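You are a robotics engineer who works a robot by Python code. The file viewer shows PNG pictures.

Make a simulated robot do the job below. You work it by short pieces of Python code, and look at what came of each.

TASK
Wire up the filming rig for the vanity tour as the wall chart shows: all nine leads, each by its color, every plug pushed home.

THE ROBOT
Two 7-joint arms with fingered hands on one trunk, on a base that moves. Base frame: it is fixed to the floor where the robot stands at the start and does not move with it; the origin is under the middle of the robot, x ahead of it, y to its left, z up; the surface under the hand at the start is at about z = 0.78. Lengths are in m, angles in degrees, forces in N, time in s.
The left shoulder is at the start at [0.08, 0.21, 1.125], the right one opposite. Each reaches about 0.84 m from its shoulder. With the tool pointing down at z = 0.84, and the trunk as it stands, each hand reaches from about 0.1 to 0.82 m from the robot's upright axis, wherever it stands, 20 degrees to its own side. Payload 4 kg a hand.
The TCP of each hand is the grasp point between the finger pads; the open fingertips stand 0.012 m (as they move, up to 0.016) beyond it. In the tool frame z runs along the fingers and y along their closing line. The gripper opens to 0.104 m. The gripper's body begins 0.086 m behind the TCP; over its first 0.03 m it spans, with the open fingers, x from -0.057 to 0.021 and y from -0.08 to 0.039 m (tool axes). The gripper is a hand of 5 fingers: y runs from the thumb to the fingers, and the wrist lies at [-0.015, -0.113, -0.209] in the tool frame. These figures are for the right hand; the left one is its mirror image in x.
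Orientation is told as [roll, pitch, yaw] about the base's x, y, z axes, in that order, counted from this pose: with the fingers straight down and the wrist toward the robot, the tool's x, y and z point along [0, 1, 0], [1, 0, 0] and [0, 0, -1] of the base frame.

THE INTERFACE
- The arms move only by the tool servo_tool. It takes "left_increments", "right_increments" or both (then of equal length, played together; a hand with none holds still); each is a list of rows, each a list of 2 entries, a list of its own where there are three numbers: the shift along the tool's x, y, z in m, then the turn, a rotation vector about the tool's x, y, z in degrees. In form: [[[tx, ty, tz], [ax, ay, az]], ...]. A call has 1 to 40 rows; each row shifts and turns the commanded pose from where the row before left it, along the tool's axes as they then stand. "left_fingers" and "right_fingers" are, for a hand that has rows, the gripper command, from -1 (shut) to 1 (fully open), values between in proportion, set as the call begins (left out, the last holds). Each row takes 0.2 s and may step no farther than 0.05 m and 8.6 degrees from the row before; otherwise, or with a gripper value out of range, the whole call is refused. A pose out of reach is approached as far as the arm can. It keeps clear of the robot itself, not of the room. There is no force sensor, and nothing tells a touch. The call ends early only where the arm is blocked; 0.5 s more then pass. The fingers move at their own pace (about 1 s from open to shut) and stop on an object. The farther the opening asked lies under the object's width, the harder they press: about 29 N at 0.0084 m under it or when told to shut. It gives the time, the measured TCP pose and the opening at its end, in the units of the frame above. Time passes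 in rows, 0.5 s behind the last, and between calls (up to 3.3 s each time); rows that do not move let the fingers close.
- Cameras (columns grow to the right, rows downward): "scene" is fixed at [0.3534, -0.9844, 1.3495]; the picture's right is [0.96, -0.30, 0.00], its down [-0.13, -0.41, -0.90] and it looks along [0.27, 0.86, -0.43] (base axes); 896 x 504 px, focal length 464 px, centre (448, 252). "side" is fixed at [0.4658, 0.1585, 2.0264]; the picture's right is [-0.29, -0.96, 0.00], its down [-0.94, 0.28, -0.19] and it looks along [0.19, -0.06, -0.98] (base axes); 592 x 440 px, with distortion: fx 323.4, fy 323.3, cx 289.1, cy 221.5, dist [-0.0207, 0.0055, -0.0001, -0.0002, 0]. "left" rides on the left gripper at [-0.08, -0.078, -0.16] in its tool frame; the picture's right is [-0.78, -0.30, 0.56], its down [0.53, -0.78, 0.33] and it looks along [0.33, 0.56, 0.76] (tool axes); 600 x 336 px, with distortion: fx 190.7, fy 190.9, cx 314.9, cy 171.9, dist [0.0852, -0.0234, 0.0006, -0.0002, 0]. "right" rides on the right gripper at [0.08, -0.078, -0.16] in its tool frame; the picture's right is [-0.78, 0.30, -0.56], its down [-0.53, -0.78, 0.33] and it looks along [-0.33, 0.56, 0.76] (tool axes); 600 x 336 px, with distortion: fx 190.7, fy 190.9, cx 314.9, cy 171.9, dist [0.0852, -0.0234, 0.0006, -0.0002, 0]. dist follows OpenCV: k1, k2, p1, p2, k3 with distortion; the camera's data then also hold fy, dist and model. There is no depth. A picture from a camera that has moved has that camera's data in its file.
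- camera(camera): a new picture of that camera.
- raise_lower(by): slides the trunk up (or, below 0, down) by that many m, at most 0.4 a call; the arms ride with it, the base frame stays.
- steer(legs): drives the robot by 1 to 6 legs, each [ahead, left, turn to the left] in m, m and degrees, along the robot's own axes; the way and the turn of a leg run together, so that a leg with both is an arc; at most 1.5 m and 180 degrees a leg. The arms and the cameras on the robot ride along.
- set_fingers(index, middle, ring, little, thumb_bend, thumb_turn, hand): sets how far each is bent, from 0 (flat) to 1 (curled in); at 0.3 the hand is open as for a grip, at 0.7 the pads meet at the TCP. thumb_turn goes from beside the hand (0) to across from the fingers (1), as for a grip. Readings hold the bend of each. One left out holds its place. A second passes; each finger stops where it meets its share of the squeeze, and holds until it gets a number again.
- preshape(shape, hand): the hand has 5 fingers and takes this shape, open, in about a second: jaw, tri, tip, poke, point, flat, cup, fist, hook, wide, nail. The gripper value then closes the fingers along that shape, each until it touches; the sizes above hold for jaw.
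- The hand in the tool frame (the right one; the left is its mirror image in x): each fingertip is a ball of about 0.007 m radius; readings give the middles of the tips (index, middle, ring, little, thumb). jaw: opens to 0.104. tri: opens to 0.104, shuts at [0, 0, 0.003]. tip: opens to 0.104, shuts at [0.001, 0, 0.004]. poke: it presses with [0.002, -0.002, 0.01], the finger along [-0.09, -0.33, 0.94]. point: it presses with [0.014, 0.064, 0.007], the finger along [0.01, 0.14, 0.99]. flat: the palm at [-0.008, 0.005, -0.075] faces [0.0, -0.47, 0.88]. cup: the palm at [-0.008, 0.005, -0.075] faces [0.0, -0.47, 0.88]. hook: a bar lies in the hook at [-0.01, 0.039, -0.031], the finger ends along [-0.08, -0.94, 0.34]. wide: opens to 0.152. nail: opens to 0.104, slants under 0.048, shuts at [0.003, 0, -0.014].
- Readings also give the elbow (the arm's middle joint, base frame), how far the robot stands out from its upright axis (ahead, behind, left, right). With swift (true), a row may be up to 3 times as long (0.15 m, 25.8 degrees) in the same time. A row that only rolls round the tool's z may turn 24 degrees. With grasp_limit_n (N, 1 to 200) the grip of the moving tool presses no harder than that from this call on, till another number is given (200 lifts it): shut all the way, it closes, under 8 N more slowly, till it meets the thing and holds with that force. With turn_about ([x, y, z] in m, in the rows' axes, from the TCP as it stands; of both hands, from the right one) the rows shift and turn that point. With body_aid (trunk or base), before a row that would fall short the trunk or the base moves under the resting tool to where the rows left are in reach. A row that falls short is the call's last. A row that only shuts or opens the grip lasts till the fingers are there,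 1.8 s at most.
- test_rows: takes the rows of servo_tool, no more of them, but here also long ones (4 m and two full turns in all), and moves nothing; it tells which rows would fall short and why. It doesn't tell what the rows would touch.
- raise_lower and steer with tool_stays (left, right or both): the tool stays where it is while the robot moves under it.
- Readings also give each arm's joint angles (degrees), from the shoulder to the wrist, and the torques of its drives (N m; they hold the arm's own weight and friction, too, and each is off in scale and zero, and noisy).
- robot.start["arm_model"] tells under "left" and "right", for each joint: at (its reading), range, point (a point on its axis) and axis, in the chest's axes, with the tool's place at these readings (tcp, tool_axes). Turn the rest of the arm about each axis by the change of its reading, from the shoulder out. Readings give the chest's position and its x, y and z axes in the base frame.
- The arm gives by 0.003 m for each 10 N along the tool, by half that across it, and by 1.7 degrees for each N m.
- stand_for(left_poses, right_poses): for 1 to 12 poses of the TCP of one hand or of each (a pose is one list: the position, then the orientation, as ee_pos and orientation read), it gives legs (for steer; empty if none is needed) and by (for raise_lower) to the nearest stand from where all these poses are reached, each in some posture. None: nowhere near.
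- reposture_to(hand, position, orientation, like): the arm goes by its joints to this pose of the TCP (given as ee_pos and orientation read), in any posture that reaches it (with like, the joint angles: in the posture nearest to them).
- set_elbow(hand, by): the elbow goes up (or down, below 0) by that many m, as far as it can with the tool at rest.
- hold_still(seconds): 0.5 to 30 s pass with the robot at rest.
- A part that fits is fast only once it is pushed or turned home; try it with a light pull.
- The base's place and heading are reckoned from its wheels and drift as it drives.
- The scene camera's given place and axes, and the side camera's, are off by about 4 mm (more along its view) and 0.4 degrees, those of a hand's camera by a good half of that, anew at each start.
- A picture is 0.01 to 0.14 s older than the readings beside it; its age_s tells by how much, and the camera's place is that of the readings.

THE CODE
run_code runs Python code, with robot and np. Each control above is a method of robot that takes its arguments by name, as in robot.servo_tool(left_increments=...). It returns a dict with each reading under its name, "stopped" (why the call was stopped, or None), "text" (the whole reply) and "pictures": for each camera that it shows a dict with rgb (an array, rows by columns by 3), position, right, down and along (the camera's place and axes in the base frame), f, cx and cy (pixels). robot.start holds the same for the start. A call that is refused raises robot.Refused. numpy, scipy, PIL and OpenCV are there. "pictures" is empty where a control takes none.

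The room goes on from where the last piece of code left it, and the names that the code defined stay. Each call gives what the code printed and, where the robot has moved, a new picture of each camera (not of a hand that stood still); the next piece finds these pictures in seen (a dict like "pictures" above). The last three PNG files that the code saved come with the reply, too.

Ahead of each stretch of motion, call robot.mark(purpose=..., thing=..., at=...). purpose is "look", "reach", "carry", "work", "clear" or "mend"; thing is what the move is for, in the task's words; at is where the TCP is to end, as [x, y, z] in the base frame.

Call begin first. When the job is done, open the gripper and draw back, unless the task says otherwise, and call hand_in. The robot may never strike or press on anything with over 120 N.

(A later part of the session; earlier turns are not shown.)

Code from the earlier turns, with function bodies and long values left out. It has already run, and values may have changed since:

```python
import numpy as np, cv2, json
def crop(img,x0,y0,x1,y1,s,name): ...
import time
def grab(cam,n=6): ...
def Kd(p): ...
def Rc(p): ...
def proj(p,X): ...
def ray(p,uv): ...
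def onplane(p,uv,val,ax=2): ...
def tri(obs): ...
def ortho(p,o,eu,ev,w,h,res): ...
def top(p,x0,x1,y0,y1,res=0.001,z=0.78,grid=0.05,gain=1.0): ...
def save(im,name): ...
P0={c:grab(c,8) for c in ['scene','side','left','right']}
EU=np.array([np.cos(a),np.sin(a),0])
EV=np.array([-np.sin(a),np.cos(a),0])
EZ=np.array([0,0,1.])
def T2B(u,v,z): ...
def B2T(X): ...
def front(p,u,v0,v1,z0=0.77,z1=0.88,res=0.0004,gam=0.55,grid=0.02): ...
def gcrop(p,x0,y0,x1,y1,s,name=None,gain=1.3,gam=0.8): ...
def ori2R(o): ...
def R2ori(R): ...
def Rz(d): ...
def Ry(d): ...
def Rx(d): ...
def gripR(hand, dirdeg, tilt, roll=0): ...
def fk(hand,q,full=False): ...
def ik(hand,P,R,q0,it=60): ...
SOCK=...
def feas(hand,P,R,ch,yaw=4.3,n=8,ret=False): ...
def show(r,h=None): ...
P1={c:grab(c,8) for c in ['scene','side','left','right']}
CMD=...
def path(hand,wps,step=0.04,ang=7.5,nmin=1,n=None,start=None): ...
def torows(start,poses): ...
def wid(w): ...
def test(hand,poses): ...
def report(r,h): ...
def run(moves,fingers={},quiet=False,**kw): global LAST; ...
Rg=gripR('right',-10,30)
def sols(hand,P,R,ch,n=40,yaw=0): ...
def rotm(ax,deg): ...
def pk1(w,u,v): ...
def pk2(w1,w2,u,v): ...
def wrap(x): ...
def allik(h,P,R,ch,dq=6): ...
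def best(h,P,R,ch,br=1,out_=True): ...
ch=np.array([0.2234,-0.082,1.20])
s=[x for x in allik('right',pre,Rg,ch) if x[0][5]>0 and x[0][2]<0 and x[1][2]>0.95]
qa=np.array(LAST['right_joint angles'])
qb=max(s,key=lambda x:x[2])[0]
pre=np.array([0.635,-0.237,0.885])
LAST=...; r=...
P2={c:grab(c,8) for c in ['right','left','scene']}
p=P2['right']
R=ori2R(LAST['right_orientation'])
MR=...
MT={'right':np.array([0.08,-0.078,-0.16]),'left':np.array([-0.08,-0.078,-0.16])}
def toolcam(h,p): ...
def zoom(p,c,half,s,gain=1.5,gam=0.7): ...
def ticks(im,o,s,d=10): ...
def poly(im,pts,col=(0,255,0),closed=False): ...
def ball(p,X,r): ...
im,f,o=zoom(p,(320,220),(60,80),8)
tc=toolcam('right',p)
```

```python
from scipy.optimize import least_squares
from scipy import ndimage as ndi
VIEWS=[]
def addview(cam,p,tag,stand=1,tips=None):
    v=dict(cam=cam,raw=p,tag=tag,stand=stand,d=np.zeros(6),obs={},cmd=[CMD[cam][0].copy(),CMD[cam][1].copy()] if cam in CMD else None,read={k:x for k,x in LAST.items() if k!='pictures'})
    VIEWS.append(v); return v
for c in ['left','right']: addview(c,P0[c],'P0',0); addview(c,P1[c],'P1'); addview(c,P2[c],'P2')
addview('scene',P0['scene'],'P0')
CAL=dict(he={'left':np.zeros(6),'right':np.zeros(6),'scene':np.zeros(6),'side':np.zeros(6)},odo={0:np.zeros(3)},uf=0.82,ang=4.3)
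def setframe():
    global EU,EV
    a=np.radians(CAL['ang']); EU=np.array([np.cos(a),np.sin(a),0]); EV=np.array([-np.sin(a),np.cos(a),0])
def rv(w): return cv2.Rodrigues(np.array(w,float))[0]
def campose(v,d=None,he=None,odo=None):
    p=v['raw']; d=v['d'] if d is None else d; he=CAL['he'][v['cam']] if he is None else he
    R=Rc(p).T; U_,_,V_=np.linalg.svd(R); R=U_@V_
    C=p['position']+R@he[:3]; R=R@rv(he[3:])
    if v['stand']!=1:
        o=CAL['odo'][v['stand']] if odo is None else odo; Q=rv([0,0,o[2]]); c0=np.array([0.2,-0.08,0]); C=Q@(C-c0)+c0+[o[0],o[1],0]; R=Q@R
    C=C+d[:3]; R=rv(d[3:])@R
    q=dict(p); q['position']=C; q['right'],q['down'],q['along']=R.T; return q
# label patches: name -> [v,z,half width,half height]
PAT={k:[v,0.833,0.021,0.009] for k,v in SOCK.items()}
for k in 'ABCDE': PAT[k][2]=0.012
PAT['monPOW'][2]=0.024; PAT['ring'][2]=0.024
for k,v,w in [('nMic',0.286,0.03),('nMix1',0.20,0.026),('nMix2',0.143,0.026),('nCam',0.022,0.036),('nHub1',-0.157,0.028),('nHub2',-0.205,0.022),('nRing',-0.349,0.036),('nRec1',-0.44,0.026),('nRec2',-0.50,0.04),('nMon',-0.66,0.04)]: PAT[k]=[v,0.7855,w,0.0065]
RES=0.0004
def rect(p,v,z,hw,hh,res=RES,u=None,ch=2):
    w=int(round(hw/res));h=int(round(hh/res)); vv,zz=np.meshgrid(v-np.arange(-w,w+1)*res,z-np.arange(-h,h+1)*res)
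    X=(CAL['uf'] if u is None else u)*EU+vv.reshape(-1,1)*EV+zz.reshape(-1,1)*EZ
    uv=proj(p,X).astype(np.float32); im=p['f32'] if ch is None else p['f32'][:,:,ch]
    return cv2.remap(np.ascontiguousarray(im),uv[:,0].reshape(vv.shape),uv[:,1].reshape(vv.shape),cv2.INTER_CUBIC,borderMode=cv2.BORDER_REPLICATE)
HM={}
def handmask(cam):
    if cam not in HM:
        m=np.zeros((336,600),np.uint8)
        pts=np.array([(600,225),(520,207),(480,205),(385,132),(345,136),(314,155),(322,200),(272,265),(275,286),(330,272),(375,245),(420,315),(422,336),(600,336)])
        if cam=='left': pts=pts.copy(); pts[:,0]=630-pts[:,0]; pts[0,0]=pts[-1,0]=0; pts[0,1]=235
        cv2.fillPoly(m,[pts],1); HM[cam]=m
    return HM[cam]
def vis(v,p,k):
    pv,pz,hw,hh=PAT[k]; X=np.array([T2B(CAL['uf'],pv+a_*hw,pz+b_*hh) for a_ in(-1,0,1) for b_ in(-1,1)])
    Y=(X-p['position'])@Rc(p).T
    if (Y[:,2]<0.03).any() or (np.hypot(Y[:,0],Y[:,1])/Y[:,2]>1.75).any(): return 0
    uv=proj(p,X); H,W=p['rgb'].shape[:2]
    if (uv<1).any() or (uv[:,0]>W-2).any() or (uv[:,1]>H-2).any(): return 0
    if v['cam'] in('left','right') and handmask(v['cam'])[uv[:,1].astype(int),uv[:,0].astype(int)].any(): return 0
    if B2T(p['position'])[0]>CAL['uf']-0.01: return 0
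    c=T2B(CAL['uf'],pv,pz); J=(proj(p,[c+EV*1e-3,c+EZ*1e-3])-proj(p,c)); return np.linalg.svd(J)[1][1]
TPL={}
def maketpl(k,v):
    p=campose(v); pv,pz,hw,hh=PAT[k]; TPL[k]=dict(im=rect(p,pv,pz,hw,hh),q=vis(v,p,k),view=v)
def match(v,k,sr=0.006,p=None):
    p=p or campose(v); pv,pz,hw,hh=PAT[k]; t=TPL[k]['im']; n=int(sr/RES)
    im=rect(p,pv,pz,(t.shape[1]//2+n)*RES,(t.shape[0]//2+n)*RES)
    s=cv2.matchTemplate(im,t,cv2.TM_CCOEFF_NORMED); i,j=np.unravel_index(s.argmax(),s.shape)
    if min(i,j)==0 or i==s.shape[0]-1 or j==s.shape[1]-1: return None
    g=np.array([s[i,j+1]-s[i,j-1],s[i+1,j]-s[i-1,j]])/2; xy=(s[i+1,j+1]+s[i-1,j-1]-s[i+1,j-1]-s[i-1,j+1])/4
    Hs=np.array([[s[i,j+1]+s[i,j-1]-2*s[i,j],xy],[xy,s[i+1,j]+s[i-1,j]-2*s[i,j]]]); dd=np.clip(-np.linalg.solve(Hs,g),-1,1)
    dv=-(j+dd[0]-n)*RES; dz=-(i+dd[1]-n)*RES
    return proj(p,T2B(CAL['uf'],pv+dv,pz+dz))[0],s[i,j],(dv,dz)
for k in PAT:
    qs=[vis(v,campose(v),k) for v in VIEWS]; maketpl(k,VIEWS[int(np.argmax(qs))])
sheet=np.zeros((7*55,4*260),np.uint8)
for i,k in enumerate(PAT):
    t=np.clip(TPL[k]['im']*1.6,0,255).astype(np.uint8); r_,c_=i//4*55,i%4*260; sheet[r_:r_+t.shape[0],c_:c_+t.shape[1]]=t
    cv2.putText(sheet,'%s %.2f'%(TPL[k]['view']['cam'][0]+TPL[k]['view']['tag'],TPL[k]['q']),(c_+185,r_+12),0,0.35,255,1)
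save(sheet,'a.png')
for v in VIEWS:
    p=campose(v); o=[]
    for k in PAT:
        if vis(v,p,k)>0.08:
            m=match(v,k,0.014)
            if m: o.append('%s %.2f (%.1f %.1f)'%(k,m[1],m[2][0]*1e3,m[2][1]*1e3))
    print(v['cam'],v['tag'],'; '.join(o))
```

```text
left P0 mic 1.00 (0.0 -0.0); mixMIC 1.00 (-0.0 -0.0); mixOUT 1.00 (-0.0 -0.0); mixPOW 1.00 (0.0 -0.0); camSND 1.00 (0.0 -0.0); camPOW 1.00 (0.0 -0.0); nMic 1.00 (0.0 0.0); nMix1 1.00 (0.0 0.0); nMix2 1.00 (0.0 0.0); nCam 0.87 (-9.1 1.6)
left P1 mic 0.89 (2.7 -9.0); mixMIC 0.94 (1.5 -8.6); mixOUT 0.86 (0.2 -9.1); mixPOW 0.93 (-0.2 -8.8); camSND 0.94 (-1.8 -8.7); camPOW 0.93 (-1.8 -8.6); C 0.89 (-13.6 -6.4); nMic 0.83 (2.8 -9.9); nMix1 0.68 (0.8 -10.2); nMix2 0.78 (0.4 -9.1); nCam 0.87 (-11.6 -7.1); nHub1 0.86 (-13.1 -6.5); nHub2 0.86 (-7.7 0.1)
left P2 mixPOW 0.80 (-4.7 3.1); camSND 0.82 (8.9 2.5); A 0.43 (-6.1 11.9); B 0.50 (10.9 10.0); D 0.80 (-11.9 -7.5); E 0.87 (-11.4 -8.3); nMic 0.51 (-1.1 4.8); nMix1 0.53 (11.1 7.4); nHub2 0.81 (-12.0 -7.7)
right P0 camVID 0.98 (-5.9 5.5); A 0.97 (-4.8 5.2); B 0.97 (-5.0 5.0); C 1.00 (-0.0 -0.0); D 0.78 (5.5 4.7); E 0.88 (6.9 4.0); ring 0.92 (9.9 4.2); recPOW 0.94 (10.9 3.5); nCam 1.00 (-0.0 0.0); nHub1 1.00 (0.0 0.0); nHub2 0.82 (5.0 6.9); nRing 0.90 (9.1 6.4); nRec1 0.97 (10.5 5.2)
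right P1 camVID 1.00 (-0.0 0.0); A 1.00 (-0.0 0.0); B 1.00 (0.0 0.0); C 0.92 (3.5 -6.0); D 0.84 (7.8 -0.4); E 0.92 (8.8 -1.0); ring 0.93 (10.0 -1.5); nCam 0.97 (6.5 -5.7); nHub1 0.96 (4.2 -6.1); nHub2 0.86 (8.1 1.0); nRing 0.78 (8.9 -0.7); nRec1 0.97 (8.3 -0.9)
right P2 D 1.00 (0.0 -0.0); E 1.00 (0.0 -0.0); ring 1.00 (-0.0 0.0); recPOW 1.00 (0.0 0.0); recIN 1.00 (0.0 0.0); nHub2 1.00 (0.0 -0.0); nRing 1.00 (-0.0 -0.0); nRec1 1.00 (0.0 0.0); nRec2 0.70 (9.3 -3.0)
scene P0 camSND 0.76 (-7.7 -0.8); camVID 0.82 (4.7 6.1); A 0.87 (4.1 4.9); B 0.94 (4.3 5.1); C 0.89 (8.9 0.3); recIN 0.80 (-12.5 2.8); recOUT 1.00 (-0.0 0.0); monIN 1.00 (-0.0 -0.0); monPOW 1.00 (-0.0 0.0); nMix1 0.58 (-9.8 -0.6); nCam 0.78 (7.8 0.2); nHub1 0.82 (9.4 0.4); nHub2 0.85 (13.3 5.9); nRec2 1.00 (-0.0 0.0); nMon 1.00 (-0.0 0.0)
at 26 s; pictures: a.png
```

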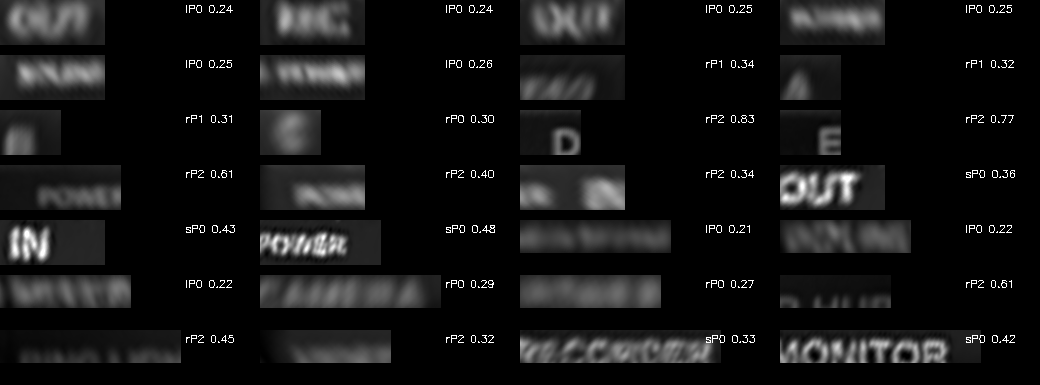

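```python
def measure(v,sr=0.006,thr=0.8,qmin=0.1):
    p=campose(v); v['obs']={}
    for k in PAT:
        if k in v.get('skip',()) or k not in TPL: continue
        if vis(v,p,k)>qmin:
            m=match(v,k,sr,p)
            if m and m[1]>thr: v['obs'][k]=m[0]
FOBS={'right':[([-0.0002,0.0579,0.0026],[324.0,162.3]),([0.0003,-0.0592,0.0023],[285.7,269.5])],'left':[]}
def toolcam(h,p,he=None):
    he=CAL['he'][h] if he is None else he; R=MR[h].T; q=dict(p); q['position']=MT[h]+R@he[:3]; R=R@rv(he[3:]); q['right'],q['down'],q['along']=R.T; return q
def BA(verbose=True):
    from scipy.sparse import lil_matrix
    ks=list(PAT); cams=['left','right','scene']; st=list(CAL['odo']); vs=[v for v in VIEWS if v['obs']]
    x0=np.r_[CAL['uf'],np.radians(CAL['ang']),np.concatenate([CAL['he'][c] for c in cams]),np.concatenate([CAL['odo'][s] for s in st]),np.array([PAT[k][:2] for k in ks]).ravel(),np.concatenate([v['d'] for v in vs])]
    o1=2;o2=o1+18;o3=o2+3*len(st);o4=o3+2*len(ks)
    idx=[np.array([ks.index(k) for k in v['obs']]) for v in vs]; ob=[np.array(list(v['obs'].values())) for v in vs]
    def res(x,rep=False):
        eu=np.array([np.cos(x[1]),np.sin(x[1]),0]); ev=np.array([-eu[1],eu[0],0]); A=x[o3:o4].reshape(-1,2)
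        X=x[0]*eu+A[:,:1]*ev+A[:,1:]*EZ; out=[]
        for i,v in enumerate(vs):
            c=cams.index(v['cam']); d=x[o4+6*i:o4+6*i+6]; od=None if v['stand']==1 else x[o2+3*st.index(v['stand']):][:3]
            e=proj(campose(v,d,x[o1+6*c:o1+6*c+6],od),X[idx[i]])-ob[i]
            if rep: print(v['cam'],v['tag'],len(e),'rms %.2f max %.2f'%(np.sqrt((e**2).mean()),np.abs(e).max()),list(v['obs'])[np.abs(e).max(1).argmax()],'d',np.round(d[:3]*1e3,1),np.round(np.degrees(d[3:]),2))
            e=e.ravel()/0.2; out.append(np.sign(e)*np.sqrt(8*(np.sqrt(1+e*e/4)-1)+1e-12))
            out.append(d/np.r_[[0.0008]*3,[np.radians(0.1)]*3]*(30 if v['cam']=='scene' else 1))
        for c,cam in enumerate(cams):
            he=x[o1+6*c:o1+6*c+6]; out.append(he/np.r_[0.002,0.002,0.003,[np.radians(0.22)]*3]/(2 if cam=='scene' else 1))
            for Xt,uv in FOBS.get(cam,[]): out.append((proj(toolcam(cam,P0[cam],he),Xt)[0]-uv)/0.8)
        out.append((x[o2:o3].reshape(-1,3)/[0.004,0.004,np.radians(0.4)]).ravel()); out.append((x[o3:o4]-x0[o3:o4])/0.05)
        return np.concatenate(out)
    s=least_squares(res,x0,x_scale=1e-3,method='lm',max_nfev=12*len(x0)); x=s.x
    if verbose: res(x,True)
    CAL['uf']=x[0]; CAL['ang']=np.degrees(x[1]); setframe()
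    for c,cam in enumerate(cams): CAL['he'][cam]=x[o1+6*c:o1+6*c+6]
    for i,s_ in enumerate(st): CAL['odo'][s_]=x[o2+3*i:o2+3*i+3]
    for i,k in enumerate(ks): PAT[k][:2]=x[o3+2*i:o3+2*i+2]
    for i,v in enumerate(vs): v['d']=x[o4+6*i:o4+6*i+6]
    C=np.sqrt(np.diag(np.linalg.pinv(s.jac.T@s.jac)))
    print('uf %.4f+-%.4f ang %.2f+-%.2f'%(CAL['uf'],C[0],CAL['ang'],np.degrees(C[1])),'odo',CAL['odo'])
    for c,cam in enumerate(cams): print(cam,np.round(CAL['he'][cam][:3]*1e3,1),np.round(np.degrees(CAL['he'][cam][3:]),2),'+-',np.round(C[o1+6*c:o1+6*c+3]*1e3,1))
def retpl(recentre=True):
    for k in PAT:
        qs=[0 if k in v.get('skip',()) else vis(v,campose(v),k) for v in VIEWS]; v=VIEWS[int(np.argmax(qs))]; p=campose(v)
        if recentre:
            for it in range(3):
                pv,pz,hw,hh=PAT[k]; t=rect(p,pv,pz,hw,hh+0.002); t=np.maximum(t-np.percentile(t,35)-0.15*(t.max()-t.min()),0); i,j=ndi.center_of_mass(t)
                PAT[k][1]=pz-(i-t.shape[0]//2)*RES
                if k in SOCK and k not in('camSND','camPOW','camVID'): PAT[k][0]=pv-(j-t.shape[1]//2)*RES
        maketpl(k,v)
def tplsheet(name):
    sheet=np.zeros((7*55,4*260),np.uint8)
    for i,k in enumerate(PAT):
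        t=np.clip(TPL[k]['im']*1.6,0,255).astype(np.uint8); r_,c_=i//4*55,i%4*260; sheet[r_:r_+t.shape[0],c_:c_+t.shape[1]]=t
        cv2.putText(sheet,'%s %.2f'%(TPL[k]['view']['cam'][0]+TPL[k]['view']['tag'],TPL[k]['q']),(c_+175,r_+12),0,0.35,255,1)
    save(sheet,name)
CAL['uf']=0.816
for v in VIEWS:
    if v['cam']=='scene': v['d']=np.zeros(6); CAL['he']['scene'][:3]=Rc(v['raw'])@(-0.006*EV)
for it in range(3):
    retpl()
    for v in VIEWS: measure(v,0.012 if it==0 else 0.005,0.82)
    BA(it==2)
retpl(); tplsheet('a.png')
print({k:np.round(x[:2],4).tolist() for k,x in PAT.items()})
save(np.vstack([front(campose(v),CAL['uf'],-0.40,0.16,z1=0.86) for v in VIEWS if v['cam']!='left' or v['tag']=='P1']),'b.png')
p=P2['left']; im,f,o=zoom(p,(310,220),(60,80),8); tc=toolcam('left',p,np.zeros(6))
for k in range(5): poly(im,f(ball(tc,np.array(LAST['left_fingertips'][k]),0.007)))
ticks(im,o,8); save(im,'c.png')
```

```text
uf 0.8098+-0.0015 ang 4.40+-0.15 odo {0: array([-0.0018,  0.0002, -0.0005])}
left [0.9 0.2 1.2] [-0.06  0.11  0.08] +- [1.7 1.6 2. ]
right [1.  1.8 0.2] [-0.1   0.1  -0.04] +- [0.6 0.8 1.3]
scene [0.1 0.9 0.4] [-0.12 -0.11  0.01] +- [3.  3.2 4.6]
uf 0.8096+-0.0015 ang 4.41+-0.15 odo {0: array([-0.0017,  0.0002, -0.0005])}
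left [1.  0.3 1.2] [-0.05  0.12  0.08] +- [1.7 1.6 1.9]
right [1.1 1.8 0.1] [-0.1   0.09 -0.04] +- [0.6 0.8 1.3]
scene [0.2 0.9 0.7] [-0.11 -0.12  0.02] +- [3.  3.2 4.6]
left P0 10 rms 0.05 max 0.14 camPOW d [-0.1 -0.1 -0.2] [ 0.    0.04 -0.01]
left P1 13 rms 0.07 max 0.14 camVID d [-0.3 -0.  -0.2] [ 0.    0.06 -0.02]
left P2 11 rms 0.09 max 0.20 A d [0.4 0.1 0.3] [-0.01 -0.07  0.02]
right P0 10 rms 0.08 max 0.19 E d [ 0.   0.1 -0. ] [-0. -0. -0.]
right P1 10 rms 0.15 max 0.34 B d [-0.1 -0.6 -0.1] [-0.03  0.03  0.05]
right P2 10 rms 0.07 max 0.18 nRec1 d [0.1 0.6 0.3] [ 0.03 -0.01 -0.05]
scene P0 18 rms 0.09 max 0.35 camSND d [ 0. -0. -0.] [-0.  0.  0.]
uf 0.8096+-0.0015 ang 4.41+-0.15 odo {0: array([-0.0017,  0.0002, -0.0006])}
left [1.  0.2 1.2] [-0.05  0.12  0.08] +- [1.7 1.6 1.9]
right [1.1 1.8 0.1] [-0.1   0.09 -0.04] +- [0.6 0.8 1.3]
scene [0.2 0.9 0.7] [-0.11 -0.12  0.02] +- [3.  3.2 4.6]
{'mic': [0.2859, 0.8389], 'mixMIC': [0.212, 0.8383], 'mixOUT': [0.171, 0.8382], 'mixPOW': [0.1283, 0.8383], 'camSND': [0.0607, 0.8382], 'camPOW': [0.0219, 0.8382], 'camVID': [-0.027, 0.838], 'A': [-0.1012, 0.8379], 'B': [-0.1403, 0.838], 'C': [-0.1806, 0.8392], 'D': [-0.2207, 0.8377], 'E': [-0.2609, 0.8375], 'ring': [-0.3538, 0.8376], 'recPOW': [-0.4425, 0.8376], 'recIN': [-0.4823, 0.8377], 'recOUT': [-0.522, 0.8376], 'monIN': [-0.6275, 0.8373], 'monPOW': [-0.6888, 0.8374], 'nMic': [0.2838, 0.7899], 'nMix1': [0.198, 0.79], 'nMix2': [0.1414, 0.79], 'nCam': [0.0156, 0.7897], 'nHub1': [-0.1606, 0.7899], 'nHub2': [-0.2043, 0.7896], 'nRing': [-0.3453, 0.7891], 'nRec1': [-0.4366, 0.7893], 'nRec2': [-0.4988, 0.789], 'nMon': [-0.6577, 0.7886]}
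at 26 s; pictures: a.png, b.png, c.png
```

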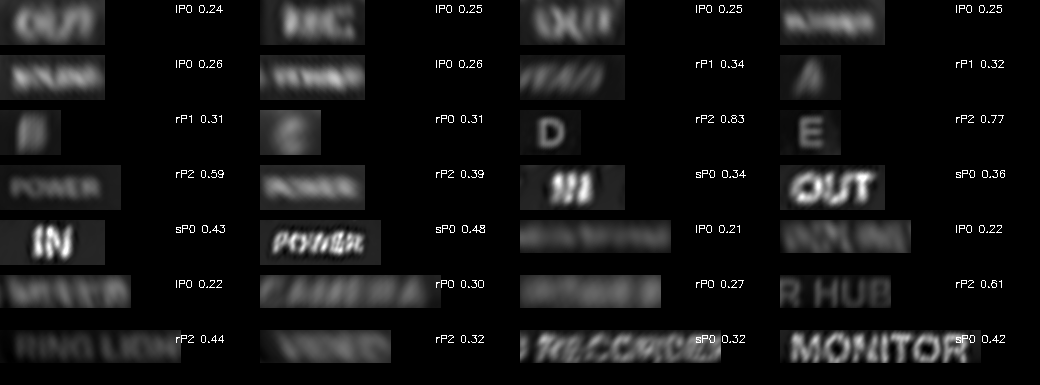

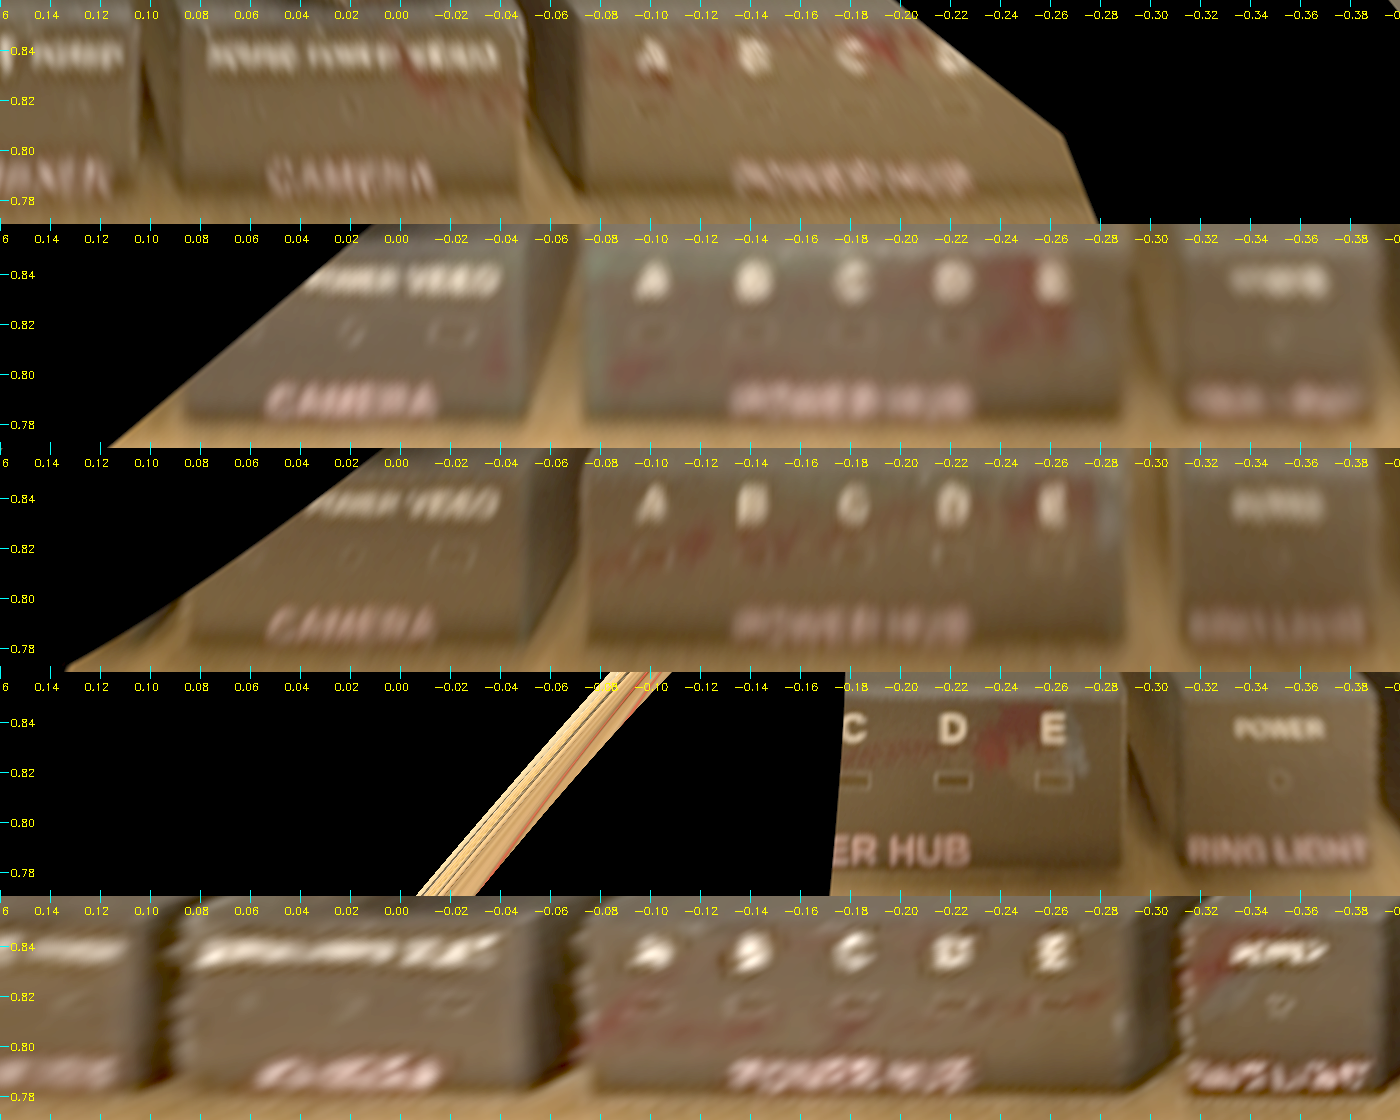

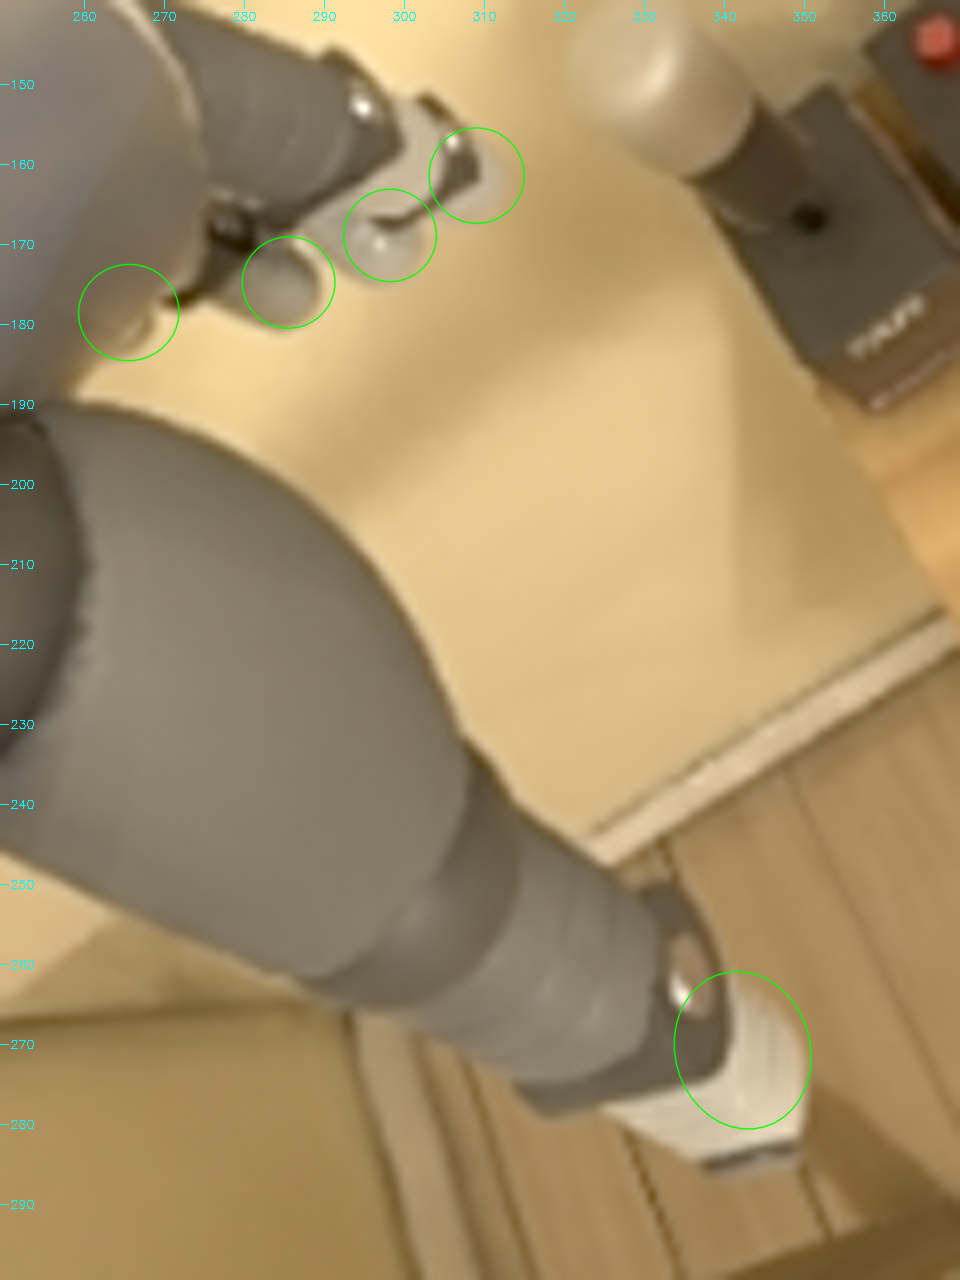

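```python
FOBS['left']=[([-0.0065,0.0581,0.0031],[307.7,162.2]),([0.0108,0.0592,0.0039],[297.2,170.0]),([0.0278,0.0599,-0.0003],[284.5,175.7]),([-0.0002,-0.0585,0.0027],[339.8,272.7])]
for v in VIEWS: measure(v,0.005,0.82)
BA(False)
ZT=0.782
# plug types: body L,W,H ; metal l,w,h (m); round flag
DIM={'usb':[0.027,0.017,0.011,0.009,0.012,0.0045],'dc':[0.029,0.0115,0.0115,0.009,0.0055,0.0055],'hdmi':[0.027,0.020,0.011,0.008,0.014,0.0045],'j35':[0.028,0.0115,0.0115,0.014,0.0035,0.0035],'j63':[0.032,0.013,0.013,0.028,0.0063,0.0063]}
ROUND={'usb':0,'hdmi':0,'dc':1,'j35':1,'j63':1}
PSF={'right':1.05,'left':0.8,'scene':0.55,'side':0.8}
def hit(o,D,x0,x1,w,h,rnd):
    with np.errstate(all='ignore'):
        ta=(x0-o[0])/D[:,0]; tb=(x1-o[0])/D[:,0]; tn=np.minimum(ta,tb); tf=np.maximum(ta,tb)
        n=np.zeros_like(D); n[:,0]=-np.sign(D[:,0])
        if rnd:
            A=D[:,1]**2+D[:,2]**2; B=o[1]*D[:,1]+o[2]*D[:,2]; q=B*B-A*(o[1]**2+o[2]**2-w*w/4); s=np.sqrt(np.maximum(q,0)); t0=(-B-s)/A; t1=(-B+s)/A
            m=t0>tn; n[m,0]=0; n[m,1:]=(o[1:]+t0[m,None]*D[m,1:])/(w/2); tn=np.maximum(tn,t0); tf=np.where(q>0,np.minimum(tf,t1),-1)
        else:
            for k,e in ((1,w/2),(2,h/2)):
                ta=(-e-o[k])/D[:,k]; tb=(e-o[k])/D[:,k]; t0=np.minimum(ta,tb); m=t0>tn; n[m]=0; n[m,k]=-np.sign(D[m,k]); tn=np.maximum(tn,t0); tf=np.minimum(tf,np.maximum(ta,tb))
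    return np.where(tf>tn,tn,np.inf),n
def plugR(yaw,pitch=0,roll=0): return Rz(yaw)@Ry(-pitch)@Rx(roll)
def plugedges(typ,S,R,dim=None):
    L,W,H,l,w,h=dim if dim is not None else DIM[typ]; out=[]
    for x0,x1,a_,b_ in ((-L,0,W,H),(0,l,w,h)):
        if ROUND[typ]:
            t=np.linspace(0,2*np.pi,25); ring=np.c_[np.cos(t)*a_/2,np.sin(t)*a_/2]
        else:
            ring=np.array([[1,1],[1,-1],[-1,-1],[-1,1],[1,1]])*[a_/2,b_/2]
            for q in ring[:4]: out.append(np.array([[x0,*q],[x1,*q]]))
        for x in (x0,x1): out.append(np.c_[np.full(len(ring),x),ring])
    return [S+e@R.T for e in out]
class PV:
    def __init__(s,p,cam,typ,S,R,excl=None,ss=4,face=False):
        s.p=p; s.cam=cam; s.ss=ss; s.face=face; uv=proj(p,np.vstack(plugedges(typ,S,R))); H,W=p['rgb'].shape[:2]
        s.x0,s.y0=np.maximum(np.floor(uv.min(0)-10).astype(int),0); s.x1,s.y1=np.minimum(np.ceil(uv.max(0)+11).astype(int),[W,H])
        xs=s.x0-0.5+(np.arange((s.x1-s.x0)*ss)+0.5)/ss; ys=s.y0-0.5+(np.arange((s.y1-s.y0)*ss)+0.5)/ss; X,Y=np.meshgrid(xs,ys); s.sh=X.shape
        jit=np.random.default_rng(1).uniform(-0.5,0.5,(X.size,2))/ss
        s.D=ray(p,np.c_[X.ravel(),Y.ravel()]+jit); s.I=p['f32'][s.y0:s.y1,s.x0:s.x1].astype(float)
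        s.ex=np.zeros(s.I.shape[:2],bool) if excl is None else excl[s.y0:s.y1,s.x0:s.x1]>0
    def basis(s,typ,S,R,dim):
        L,W,H,l,w,h=dim; o=R.T@(s.p['position']-S); D=s.D@R
        hs=[hit(o,D,-L,0,W,H,ROUND[typ]),hit(o,D,0,l,w,h,ROUND[typ]),hit(o,D,-L-0.011,-L,0.0062,0.0062,1)]
        T=np.array([x[0] for x in hs]); k=T.argmin(0); tm=T.min(0); ok=np.isfinite(tm)
        if s.face: ok&=(s.p['position']@EU+np.where(ok,tm,0)*(s.D@EU))<CAL['uf']
        B=[]
        for i in range(3):
            m=(ok&(k==i)); n=hs[i][1]*m[:,None]; B.append(m*1.0)
            if i<2: B+=[np.abs(n[:,0]),n[:,1] if ROUND[typ] else np.abs(n[:,1])]+([n[:,2]] if ROUND[typ] else [])
        s.im=[0,len(B)//2,len(B)-1]
        B=np.array(B,np.float32).reshape(len(B),s.sh[0]//s.ss,s.ss,s.sh[1]//s.ss,s.ss).mean((2,4))
        return np.array([cv2.GaussianBlur(b,(0,0),PSF[s.cam]) for b in B])
    def prep(s,typ,S,R,dim,g=0.02):
        B=s.basis(typ,S,R,dim); al=B[s.im].sum(0); out=(al<g).astype(np.float32)
        num=cv2.GaussianBlur(s.I*out[...,None],(0,0),0.9,borderType=cv2.BORDER_REPLICATE)+1e-4*cv2.GaussianBlur(s.I*out[...,None],(0,0),4); den=cv2.GaussianBlur(out.astype(float),(0,0),0.9,borderType=cv2.BORDER_REPLICATE)+1e-4*cv2.GaussianBlur(out.astype(float),(0,0),4)
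        s.bg=num/np.maximum(den,1e-12)[...,None]; s.m=(al>g)&(B[s.im[2]]<0.3)&~s.ex; s.w=np.ones(s.m.sum())
        for _ in range(4):
            e=s.resid(B,False); r=np.linalg.norm(e,axis=1); sc=max(np.median(r)*1.8,6); s.w=1/np.sqrt(1+(r/sc)**2)**1.5
        s.sc=sc
    def resid(s,B,wt=True):
        al=B[s.im].sum(0); A=B[:,s.m].T; y=(s.I-(1-al)[...,None]*s.bg)[s.m]; Aw=A*s.w[:,None]
        s.c=np.linalg.solve(Aw.T@Aw+1e-3*np.eye(len(B)),Aw.T@(y*s.w[:,None])); e=y-A@s.c
        return (e*s.w[:,None]/s.sc).ravel() if wt else e
def fitplug(typ,views,S,ypr,sig=(0.01,0.01,0.01,20,10,10),fitdim=False,outer=5,dim=None,extra=None,face=False,excl=None):
    """views: [(cam,p)], S shoulder centre, ypr; sig prior sigmas in base axes"""
    x0=np.r_[S,ypr,dim if dim is not None else DIM[typ]].astype(float); x=x0.copy()
    st=np.r_[[0.0002]*3,0.8,0.8,1.5,[0.0003]*6]; sg=np.r_[sig,[0.003 if fitdim else 0]*6]
    if ROUND[typ]: sg[[5,8,11]]=0
    act=np.nonzero(sg>0)[0]
    def un(x):
        d=x[6:].copy()
        if ROUND[typ]: d[2]=d[1]; d[5]=d[4]
        return x[:3],plugR(*x[3:6]),d
    for o_ in range(outer):
        if o_ in (0,2): pvs=[PV(p,c,typ,*un(x)[:2],excl=None if excl is None else excl.get(c),face=face) for c,p in views]
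        for q in pvs: q.prep(typ,*un(x))
        f=lambda x: np.concatenate([q.resid(q.basis(typ,*un(x)))*0.6 for q in pvs]+[(x-x0)[act]/sg[act]]+([extra(*un(x))] if extra else []))
        for it in range(2):
            r=f(x); J=np.array([(f(x+np.eye(12)[k]*st[k])-f(x-np.eye(12)[k]*st[k]))/2 for k in act]).T
            dx=-np.linalg.solve(J.T@J,J.T@r); dx*=min(1,8/np.abs(dx).max()); x[act]+=dx*st[act]
    sd=np.zeros(12); sd[act]=np.sqrt(np.diag(np.linalg.inv(J.T@J)))*st[act]
    S,R,d=un(x); return dict(S=S,R=R,ypr=x[3:6].copy(),dim=d,sd=sd,typ=typ,tip=S+R[:,0]*d[3],sc=[round(q.sc,1) for q in pvs])
def pshow(F,views,name,size=640,extra=None,gain=1.5,gam=0.7,ret=False):
    ims=[];raw=[]
    for c,p in views:
        E=plugedges(F['typ'],F['S'],F['R'],F['dim']); uv=proj(p,np.vstack(E)); hf=int(np.ptp(uv,axis=0).max()/2+12); s=size/(2*hf)
        im,f,o=zoom(p,(uv.min(0)+uv.max(0))/2,(hf,hf),s,gain,gam); pad=np.zeros((size,size,3),np.uint8); pad[:im.shape[0],:im.shape[1]]=im[:size,:size]; im=pad; raw.append(im.copy())
        for e in E: poly(im,f(proj(p,e)))
        for e in (extra or []): poly(im,f(proj(p,e)),(0,255,255))
        ims.append(im)
    out=np.vstack([np.hstack(raw),np.hstack(ims)])
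    if ret: return out
    save(out,name)
def pf(F): print(F['typ'],'S',F['S'],'ypr',np.round(F['ypr'],1),'dim',np.round(F['dim']*1e3,1),'sd',np.round(F['sd'][:3]*1e3,2),np.round(F['sd'][3:6],1),F['sc'])
vs=[(v['cam'],campose(v)) for v in VIEWS if (v['cam'],v['tag']) in [('right','P1'),('right','P2'),('scene','P0')]]
t=time.time()
F1=fitplug('usb',vs,[0.662,-0.243,0.788],[-13,0,0],sig=(0.01,0.01,0.01,20,3,3),fitdim=True,outer=8); pf(F1); pshow(F1,vs,'a.png',460)
F2=fitplug('dc',vs,[0.659,-0.279,0.788],[-6,0,0],sig=(0.01,0.01,0.01,20,3,3),fitdim=True,outer=8); pf(F2); pshow(F2,vs,'b.png',460)
print(time.time()-t)
```

```text
uf 0.8096+-0.0012 ang 4.39+-0.13 odo {0: array([-0.0013,  0.0003, -0.0006])}
left [ 1.4 -1.2  0.9] [-0.05  0.1   0.12] +- [0.6 0.8 1.1]
right [ 1.1  1.6 -0.1] [-0.12  0.09  0.01] +- [0.6 0.7 1.3]
scene [-0.2  0.6  1.1] [-0.08 -0.09  0.05] +- [3.  3.2 4.5]
usb S [ 0.6596 -0.2452  0.7863] ypr [-14.1  -0.3   1.1] dim [26.3 18.6  9.7  9.6 13.8  1.6] sd [0.16 0.14 0.22] [0.4 0.8 1.1] [np.float64(14.3), np.float64(8.1), np.float64(10.5)]
dc S [ 0.6559 -0.2803  0.7866] ypr [-8.1  1.4  0. ] dim [26.4 17.3 17.3 10.3  8.1  8.1] sd [0.2  0.15 0.22] [0.5 0.7 0. ] [np.float64(9.4), np.float64(9.0), np.float64(15.7)]
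25.431004762649536
at 26 s; pictures: a.png, b.png
```

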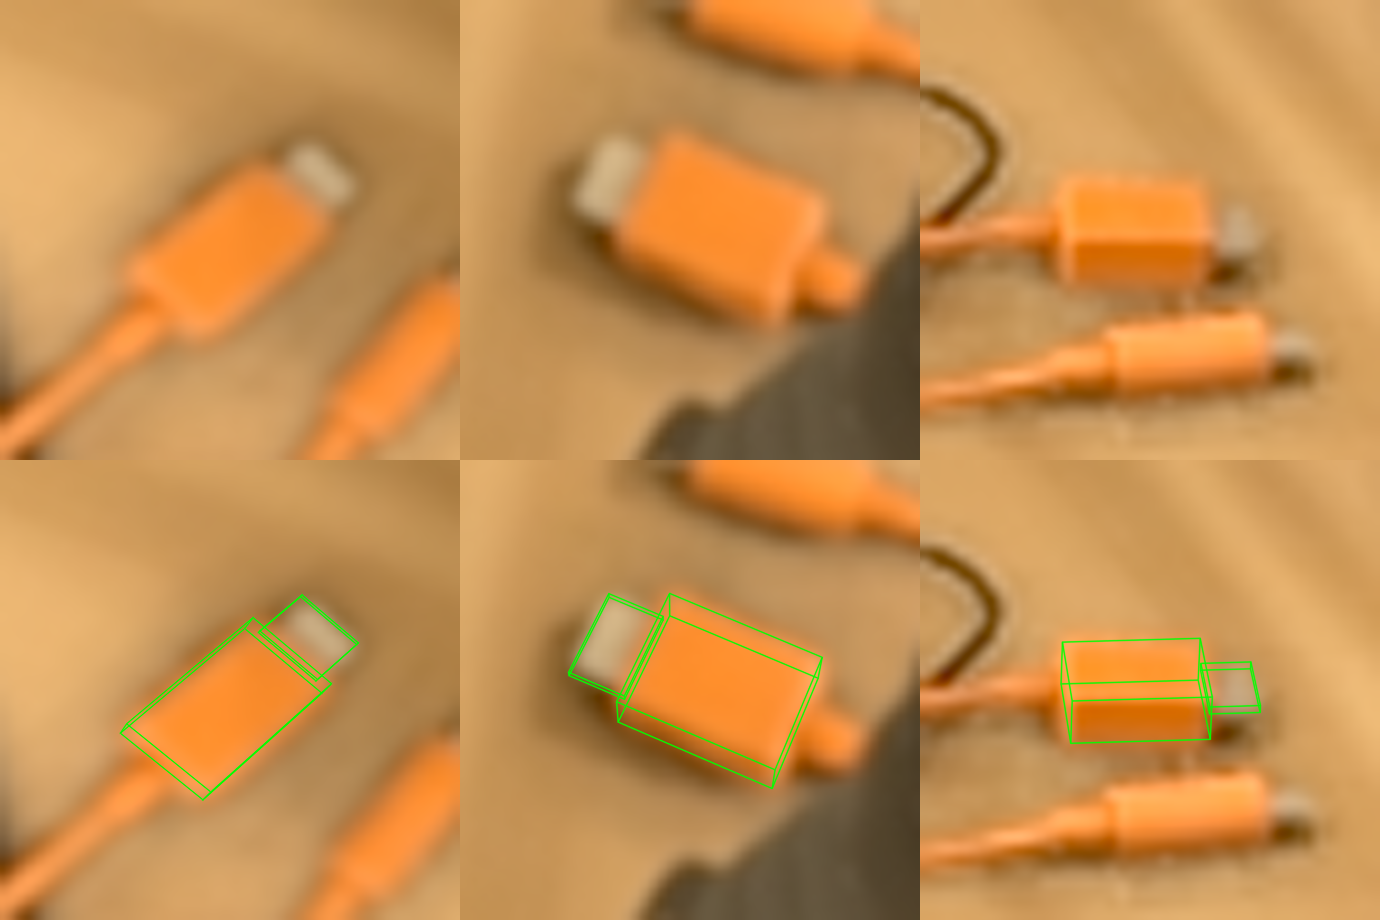

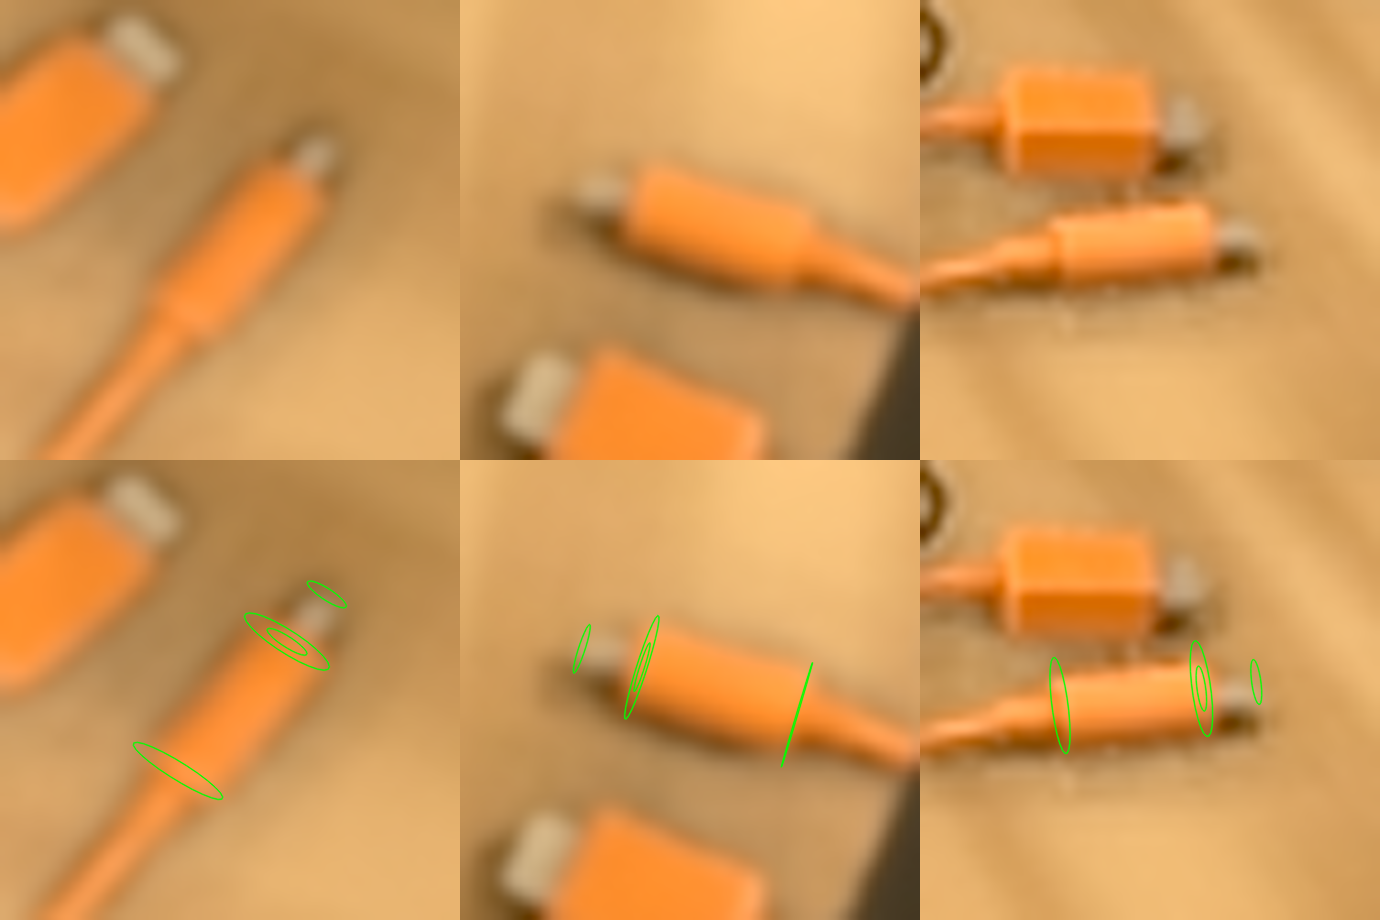

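```python
def _prep(s,typ,S,R,dim,g=0.02):
    B=s.basis(typ,S,R,dim); al=B[s.im].sum(0); out=(al<g).astype(float); bt=cv2.BORDER_REPLICATE
    G=lambda x: cv2.GaussianBlur(x,(0,0),0.9,borderType=bt)+1e-4*cv2.GaussianBlur(x,(0,0),4,borderType=bt)
    s.bg=G(s.I*out[...,None])/np.maximum(G(out),1e-12)[...,None]; s.m=(al>g)&(B[s.im[2]]<0.3)&~s.ex; s.w=np.ones(s.m.sum())
    core=(B[0]>0.85*B[0].max())&~s.ex; s.c0=np.median(s.I[core],axis=0)
    for _ in range(4):
        e=s.resid(B,False); r=np.linalg.norm(e,axis=1); sc=max(np.median(r)*1.8,6); s.w=1/np.sqrt(1+(r/sc)**2)**1.5
    s.sc=sc
def _resid(s,B,wt=True):
    al=B[s.im].sum(0); A=B[:,s.m].T; y=(s.I-(1-al)[...,None]*s.bg)[s.m]; cols=[];rid=[]; nm=s.im[1]; mc=np.array([1,0.85,0.62])*100
    for k in range(len(B)):
        if k in s.im:
            for c in range(3): cols.append(np.outer(A[:,k],np.eye(3)[c]*100)); rid.append(0.5)
        else: cols.append(np.outer(A[:,k],s.c0 if k<nm else mc)); rid.append(150 if k<nm else 40)
    M=np.array([c.ravel() for c in cols]).T; w=np.repeat(s.w,3); Mw=M*w[:,None]; rid=np.array(rid)
    s.c=np.linalg.solve(Mw.T@Mw+np.diag(rid**2),Mw.T@(y.ravel()*w)); e=y.ravel()-M@s.c
    return np.r_[e*w,rid*s.c]/s.sc if wt else e.reshape(-1,3)
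PV.prep=_prep; PV.resid=_resid
t=time.time()
F1=fitplug('usb',vs,[0.660,-0.245,0.787],[-14,0,0],sig=(0.01,0.01,0.01,20,3,3),fitdim=True,outer=6); pf(F1); pshow(F1,vs,'a.png',460)
F2=fitplug('dc',vs,[0.657,-0.280,0.787],[-7,0,0],sig=(0.01,0.01,0.01,20,3,3),fitdim=True,outer=6); pf(F2); pshow(F2,vs,'b.png',460)
F3=fitplug('usb',vs,[0.781,-0.213,0.787],[-90,0,0],sig=(0.01,0.01,0.01,20,3,3),fitdim=True,outer=6); pf(F3)
F4=fitplug('dc',vs,[0.739,-0.213,0.787],[-90,0,0],sig=(0.01,0.01,0.01,20,3,3),fitdim=True,outer=6); pf(F4)
save(np.hstack([pshow(F3,vs,None,300,ret=True),pshow(F4,vs,None,300,ret=True)]),'c.png')
print(time.time()-t)
```

```text
usb S [ 0.6593 -0.2461  0.786 ] ypr [-15.4  -1.3   2.5] dim [27.2 17.5  9.8  9.7 11.5  2.1] sd [0.21 0.17 0.34] [0.6 1.2 1.6] [np.float64(13.7), np.float64(9.3), np.float64(13.3)]
dc S [ 0.6563 -0.2814  0.786 ] ypr [-9.5  1.6  0. ] dim [28.6 11.1 11.1 10.3  5.   5. ] sd [0.27 0.22 0.32] [0.7 1.  0. ] [np.float64(12.7), np.float64(11.6), np.float64(14.5)]
usb S [ 0.7823 -0.2174  0.7866] ypr [-90.7   4.4  -0.6] dim [29.4 19.4 10.   8.4 11.7  4.2] sd [0.29 0.25 0.38] [0.9 1.3 2. ] [np.float64(9.1), np.float64(7.7), np.float64(19.2)]
dc S [ 0.7416 -0.2172  0.7847] ypr [-89.   0.   0.] dim [32.1 12.5 12.5  8.7  3.6  3.6] sd [0.38 0.39 0.7 ] [1.1 2.1 0. ] [np.float64(11.6), np.float64(14.3), np.float64(15.7)]
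38.704646587371826
at 26 s; pictures: a.png, b.png, c.png
```

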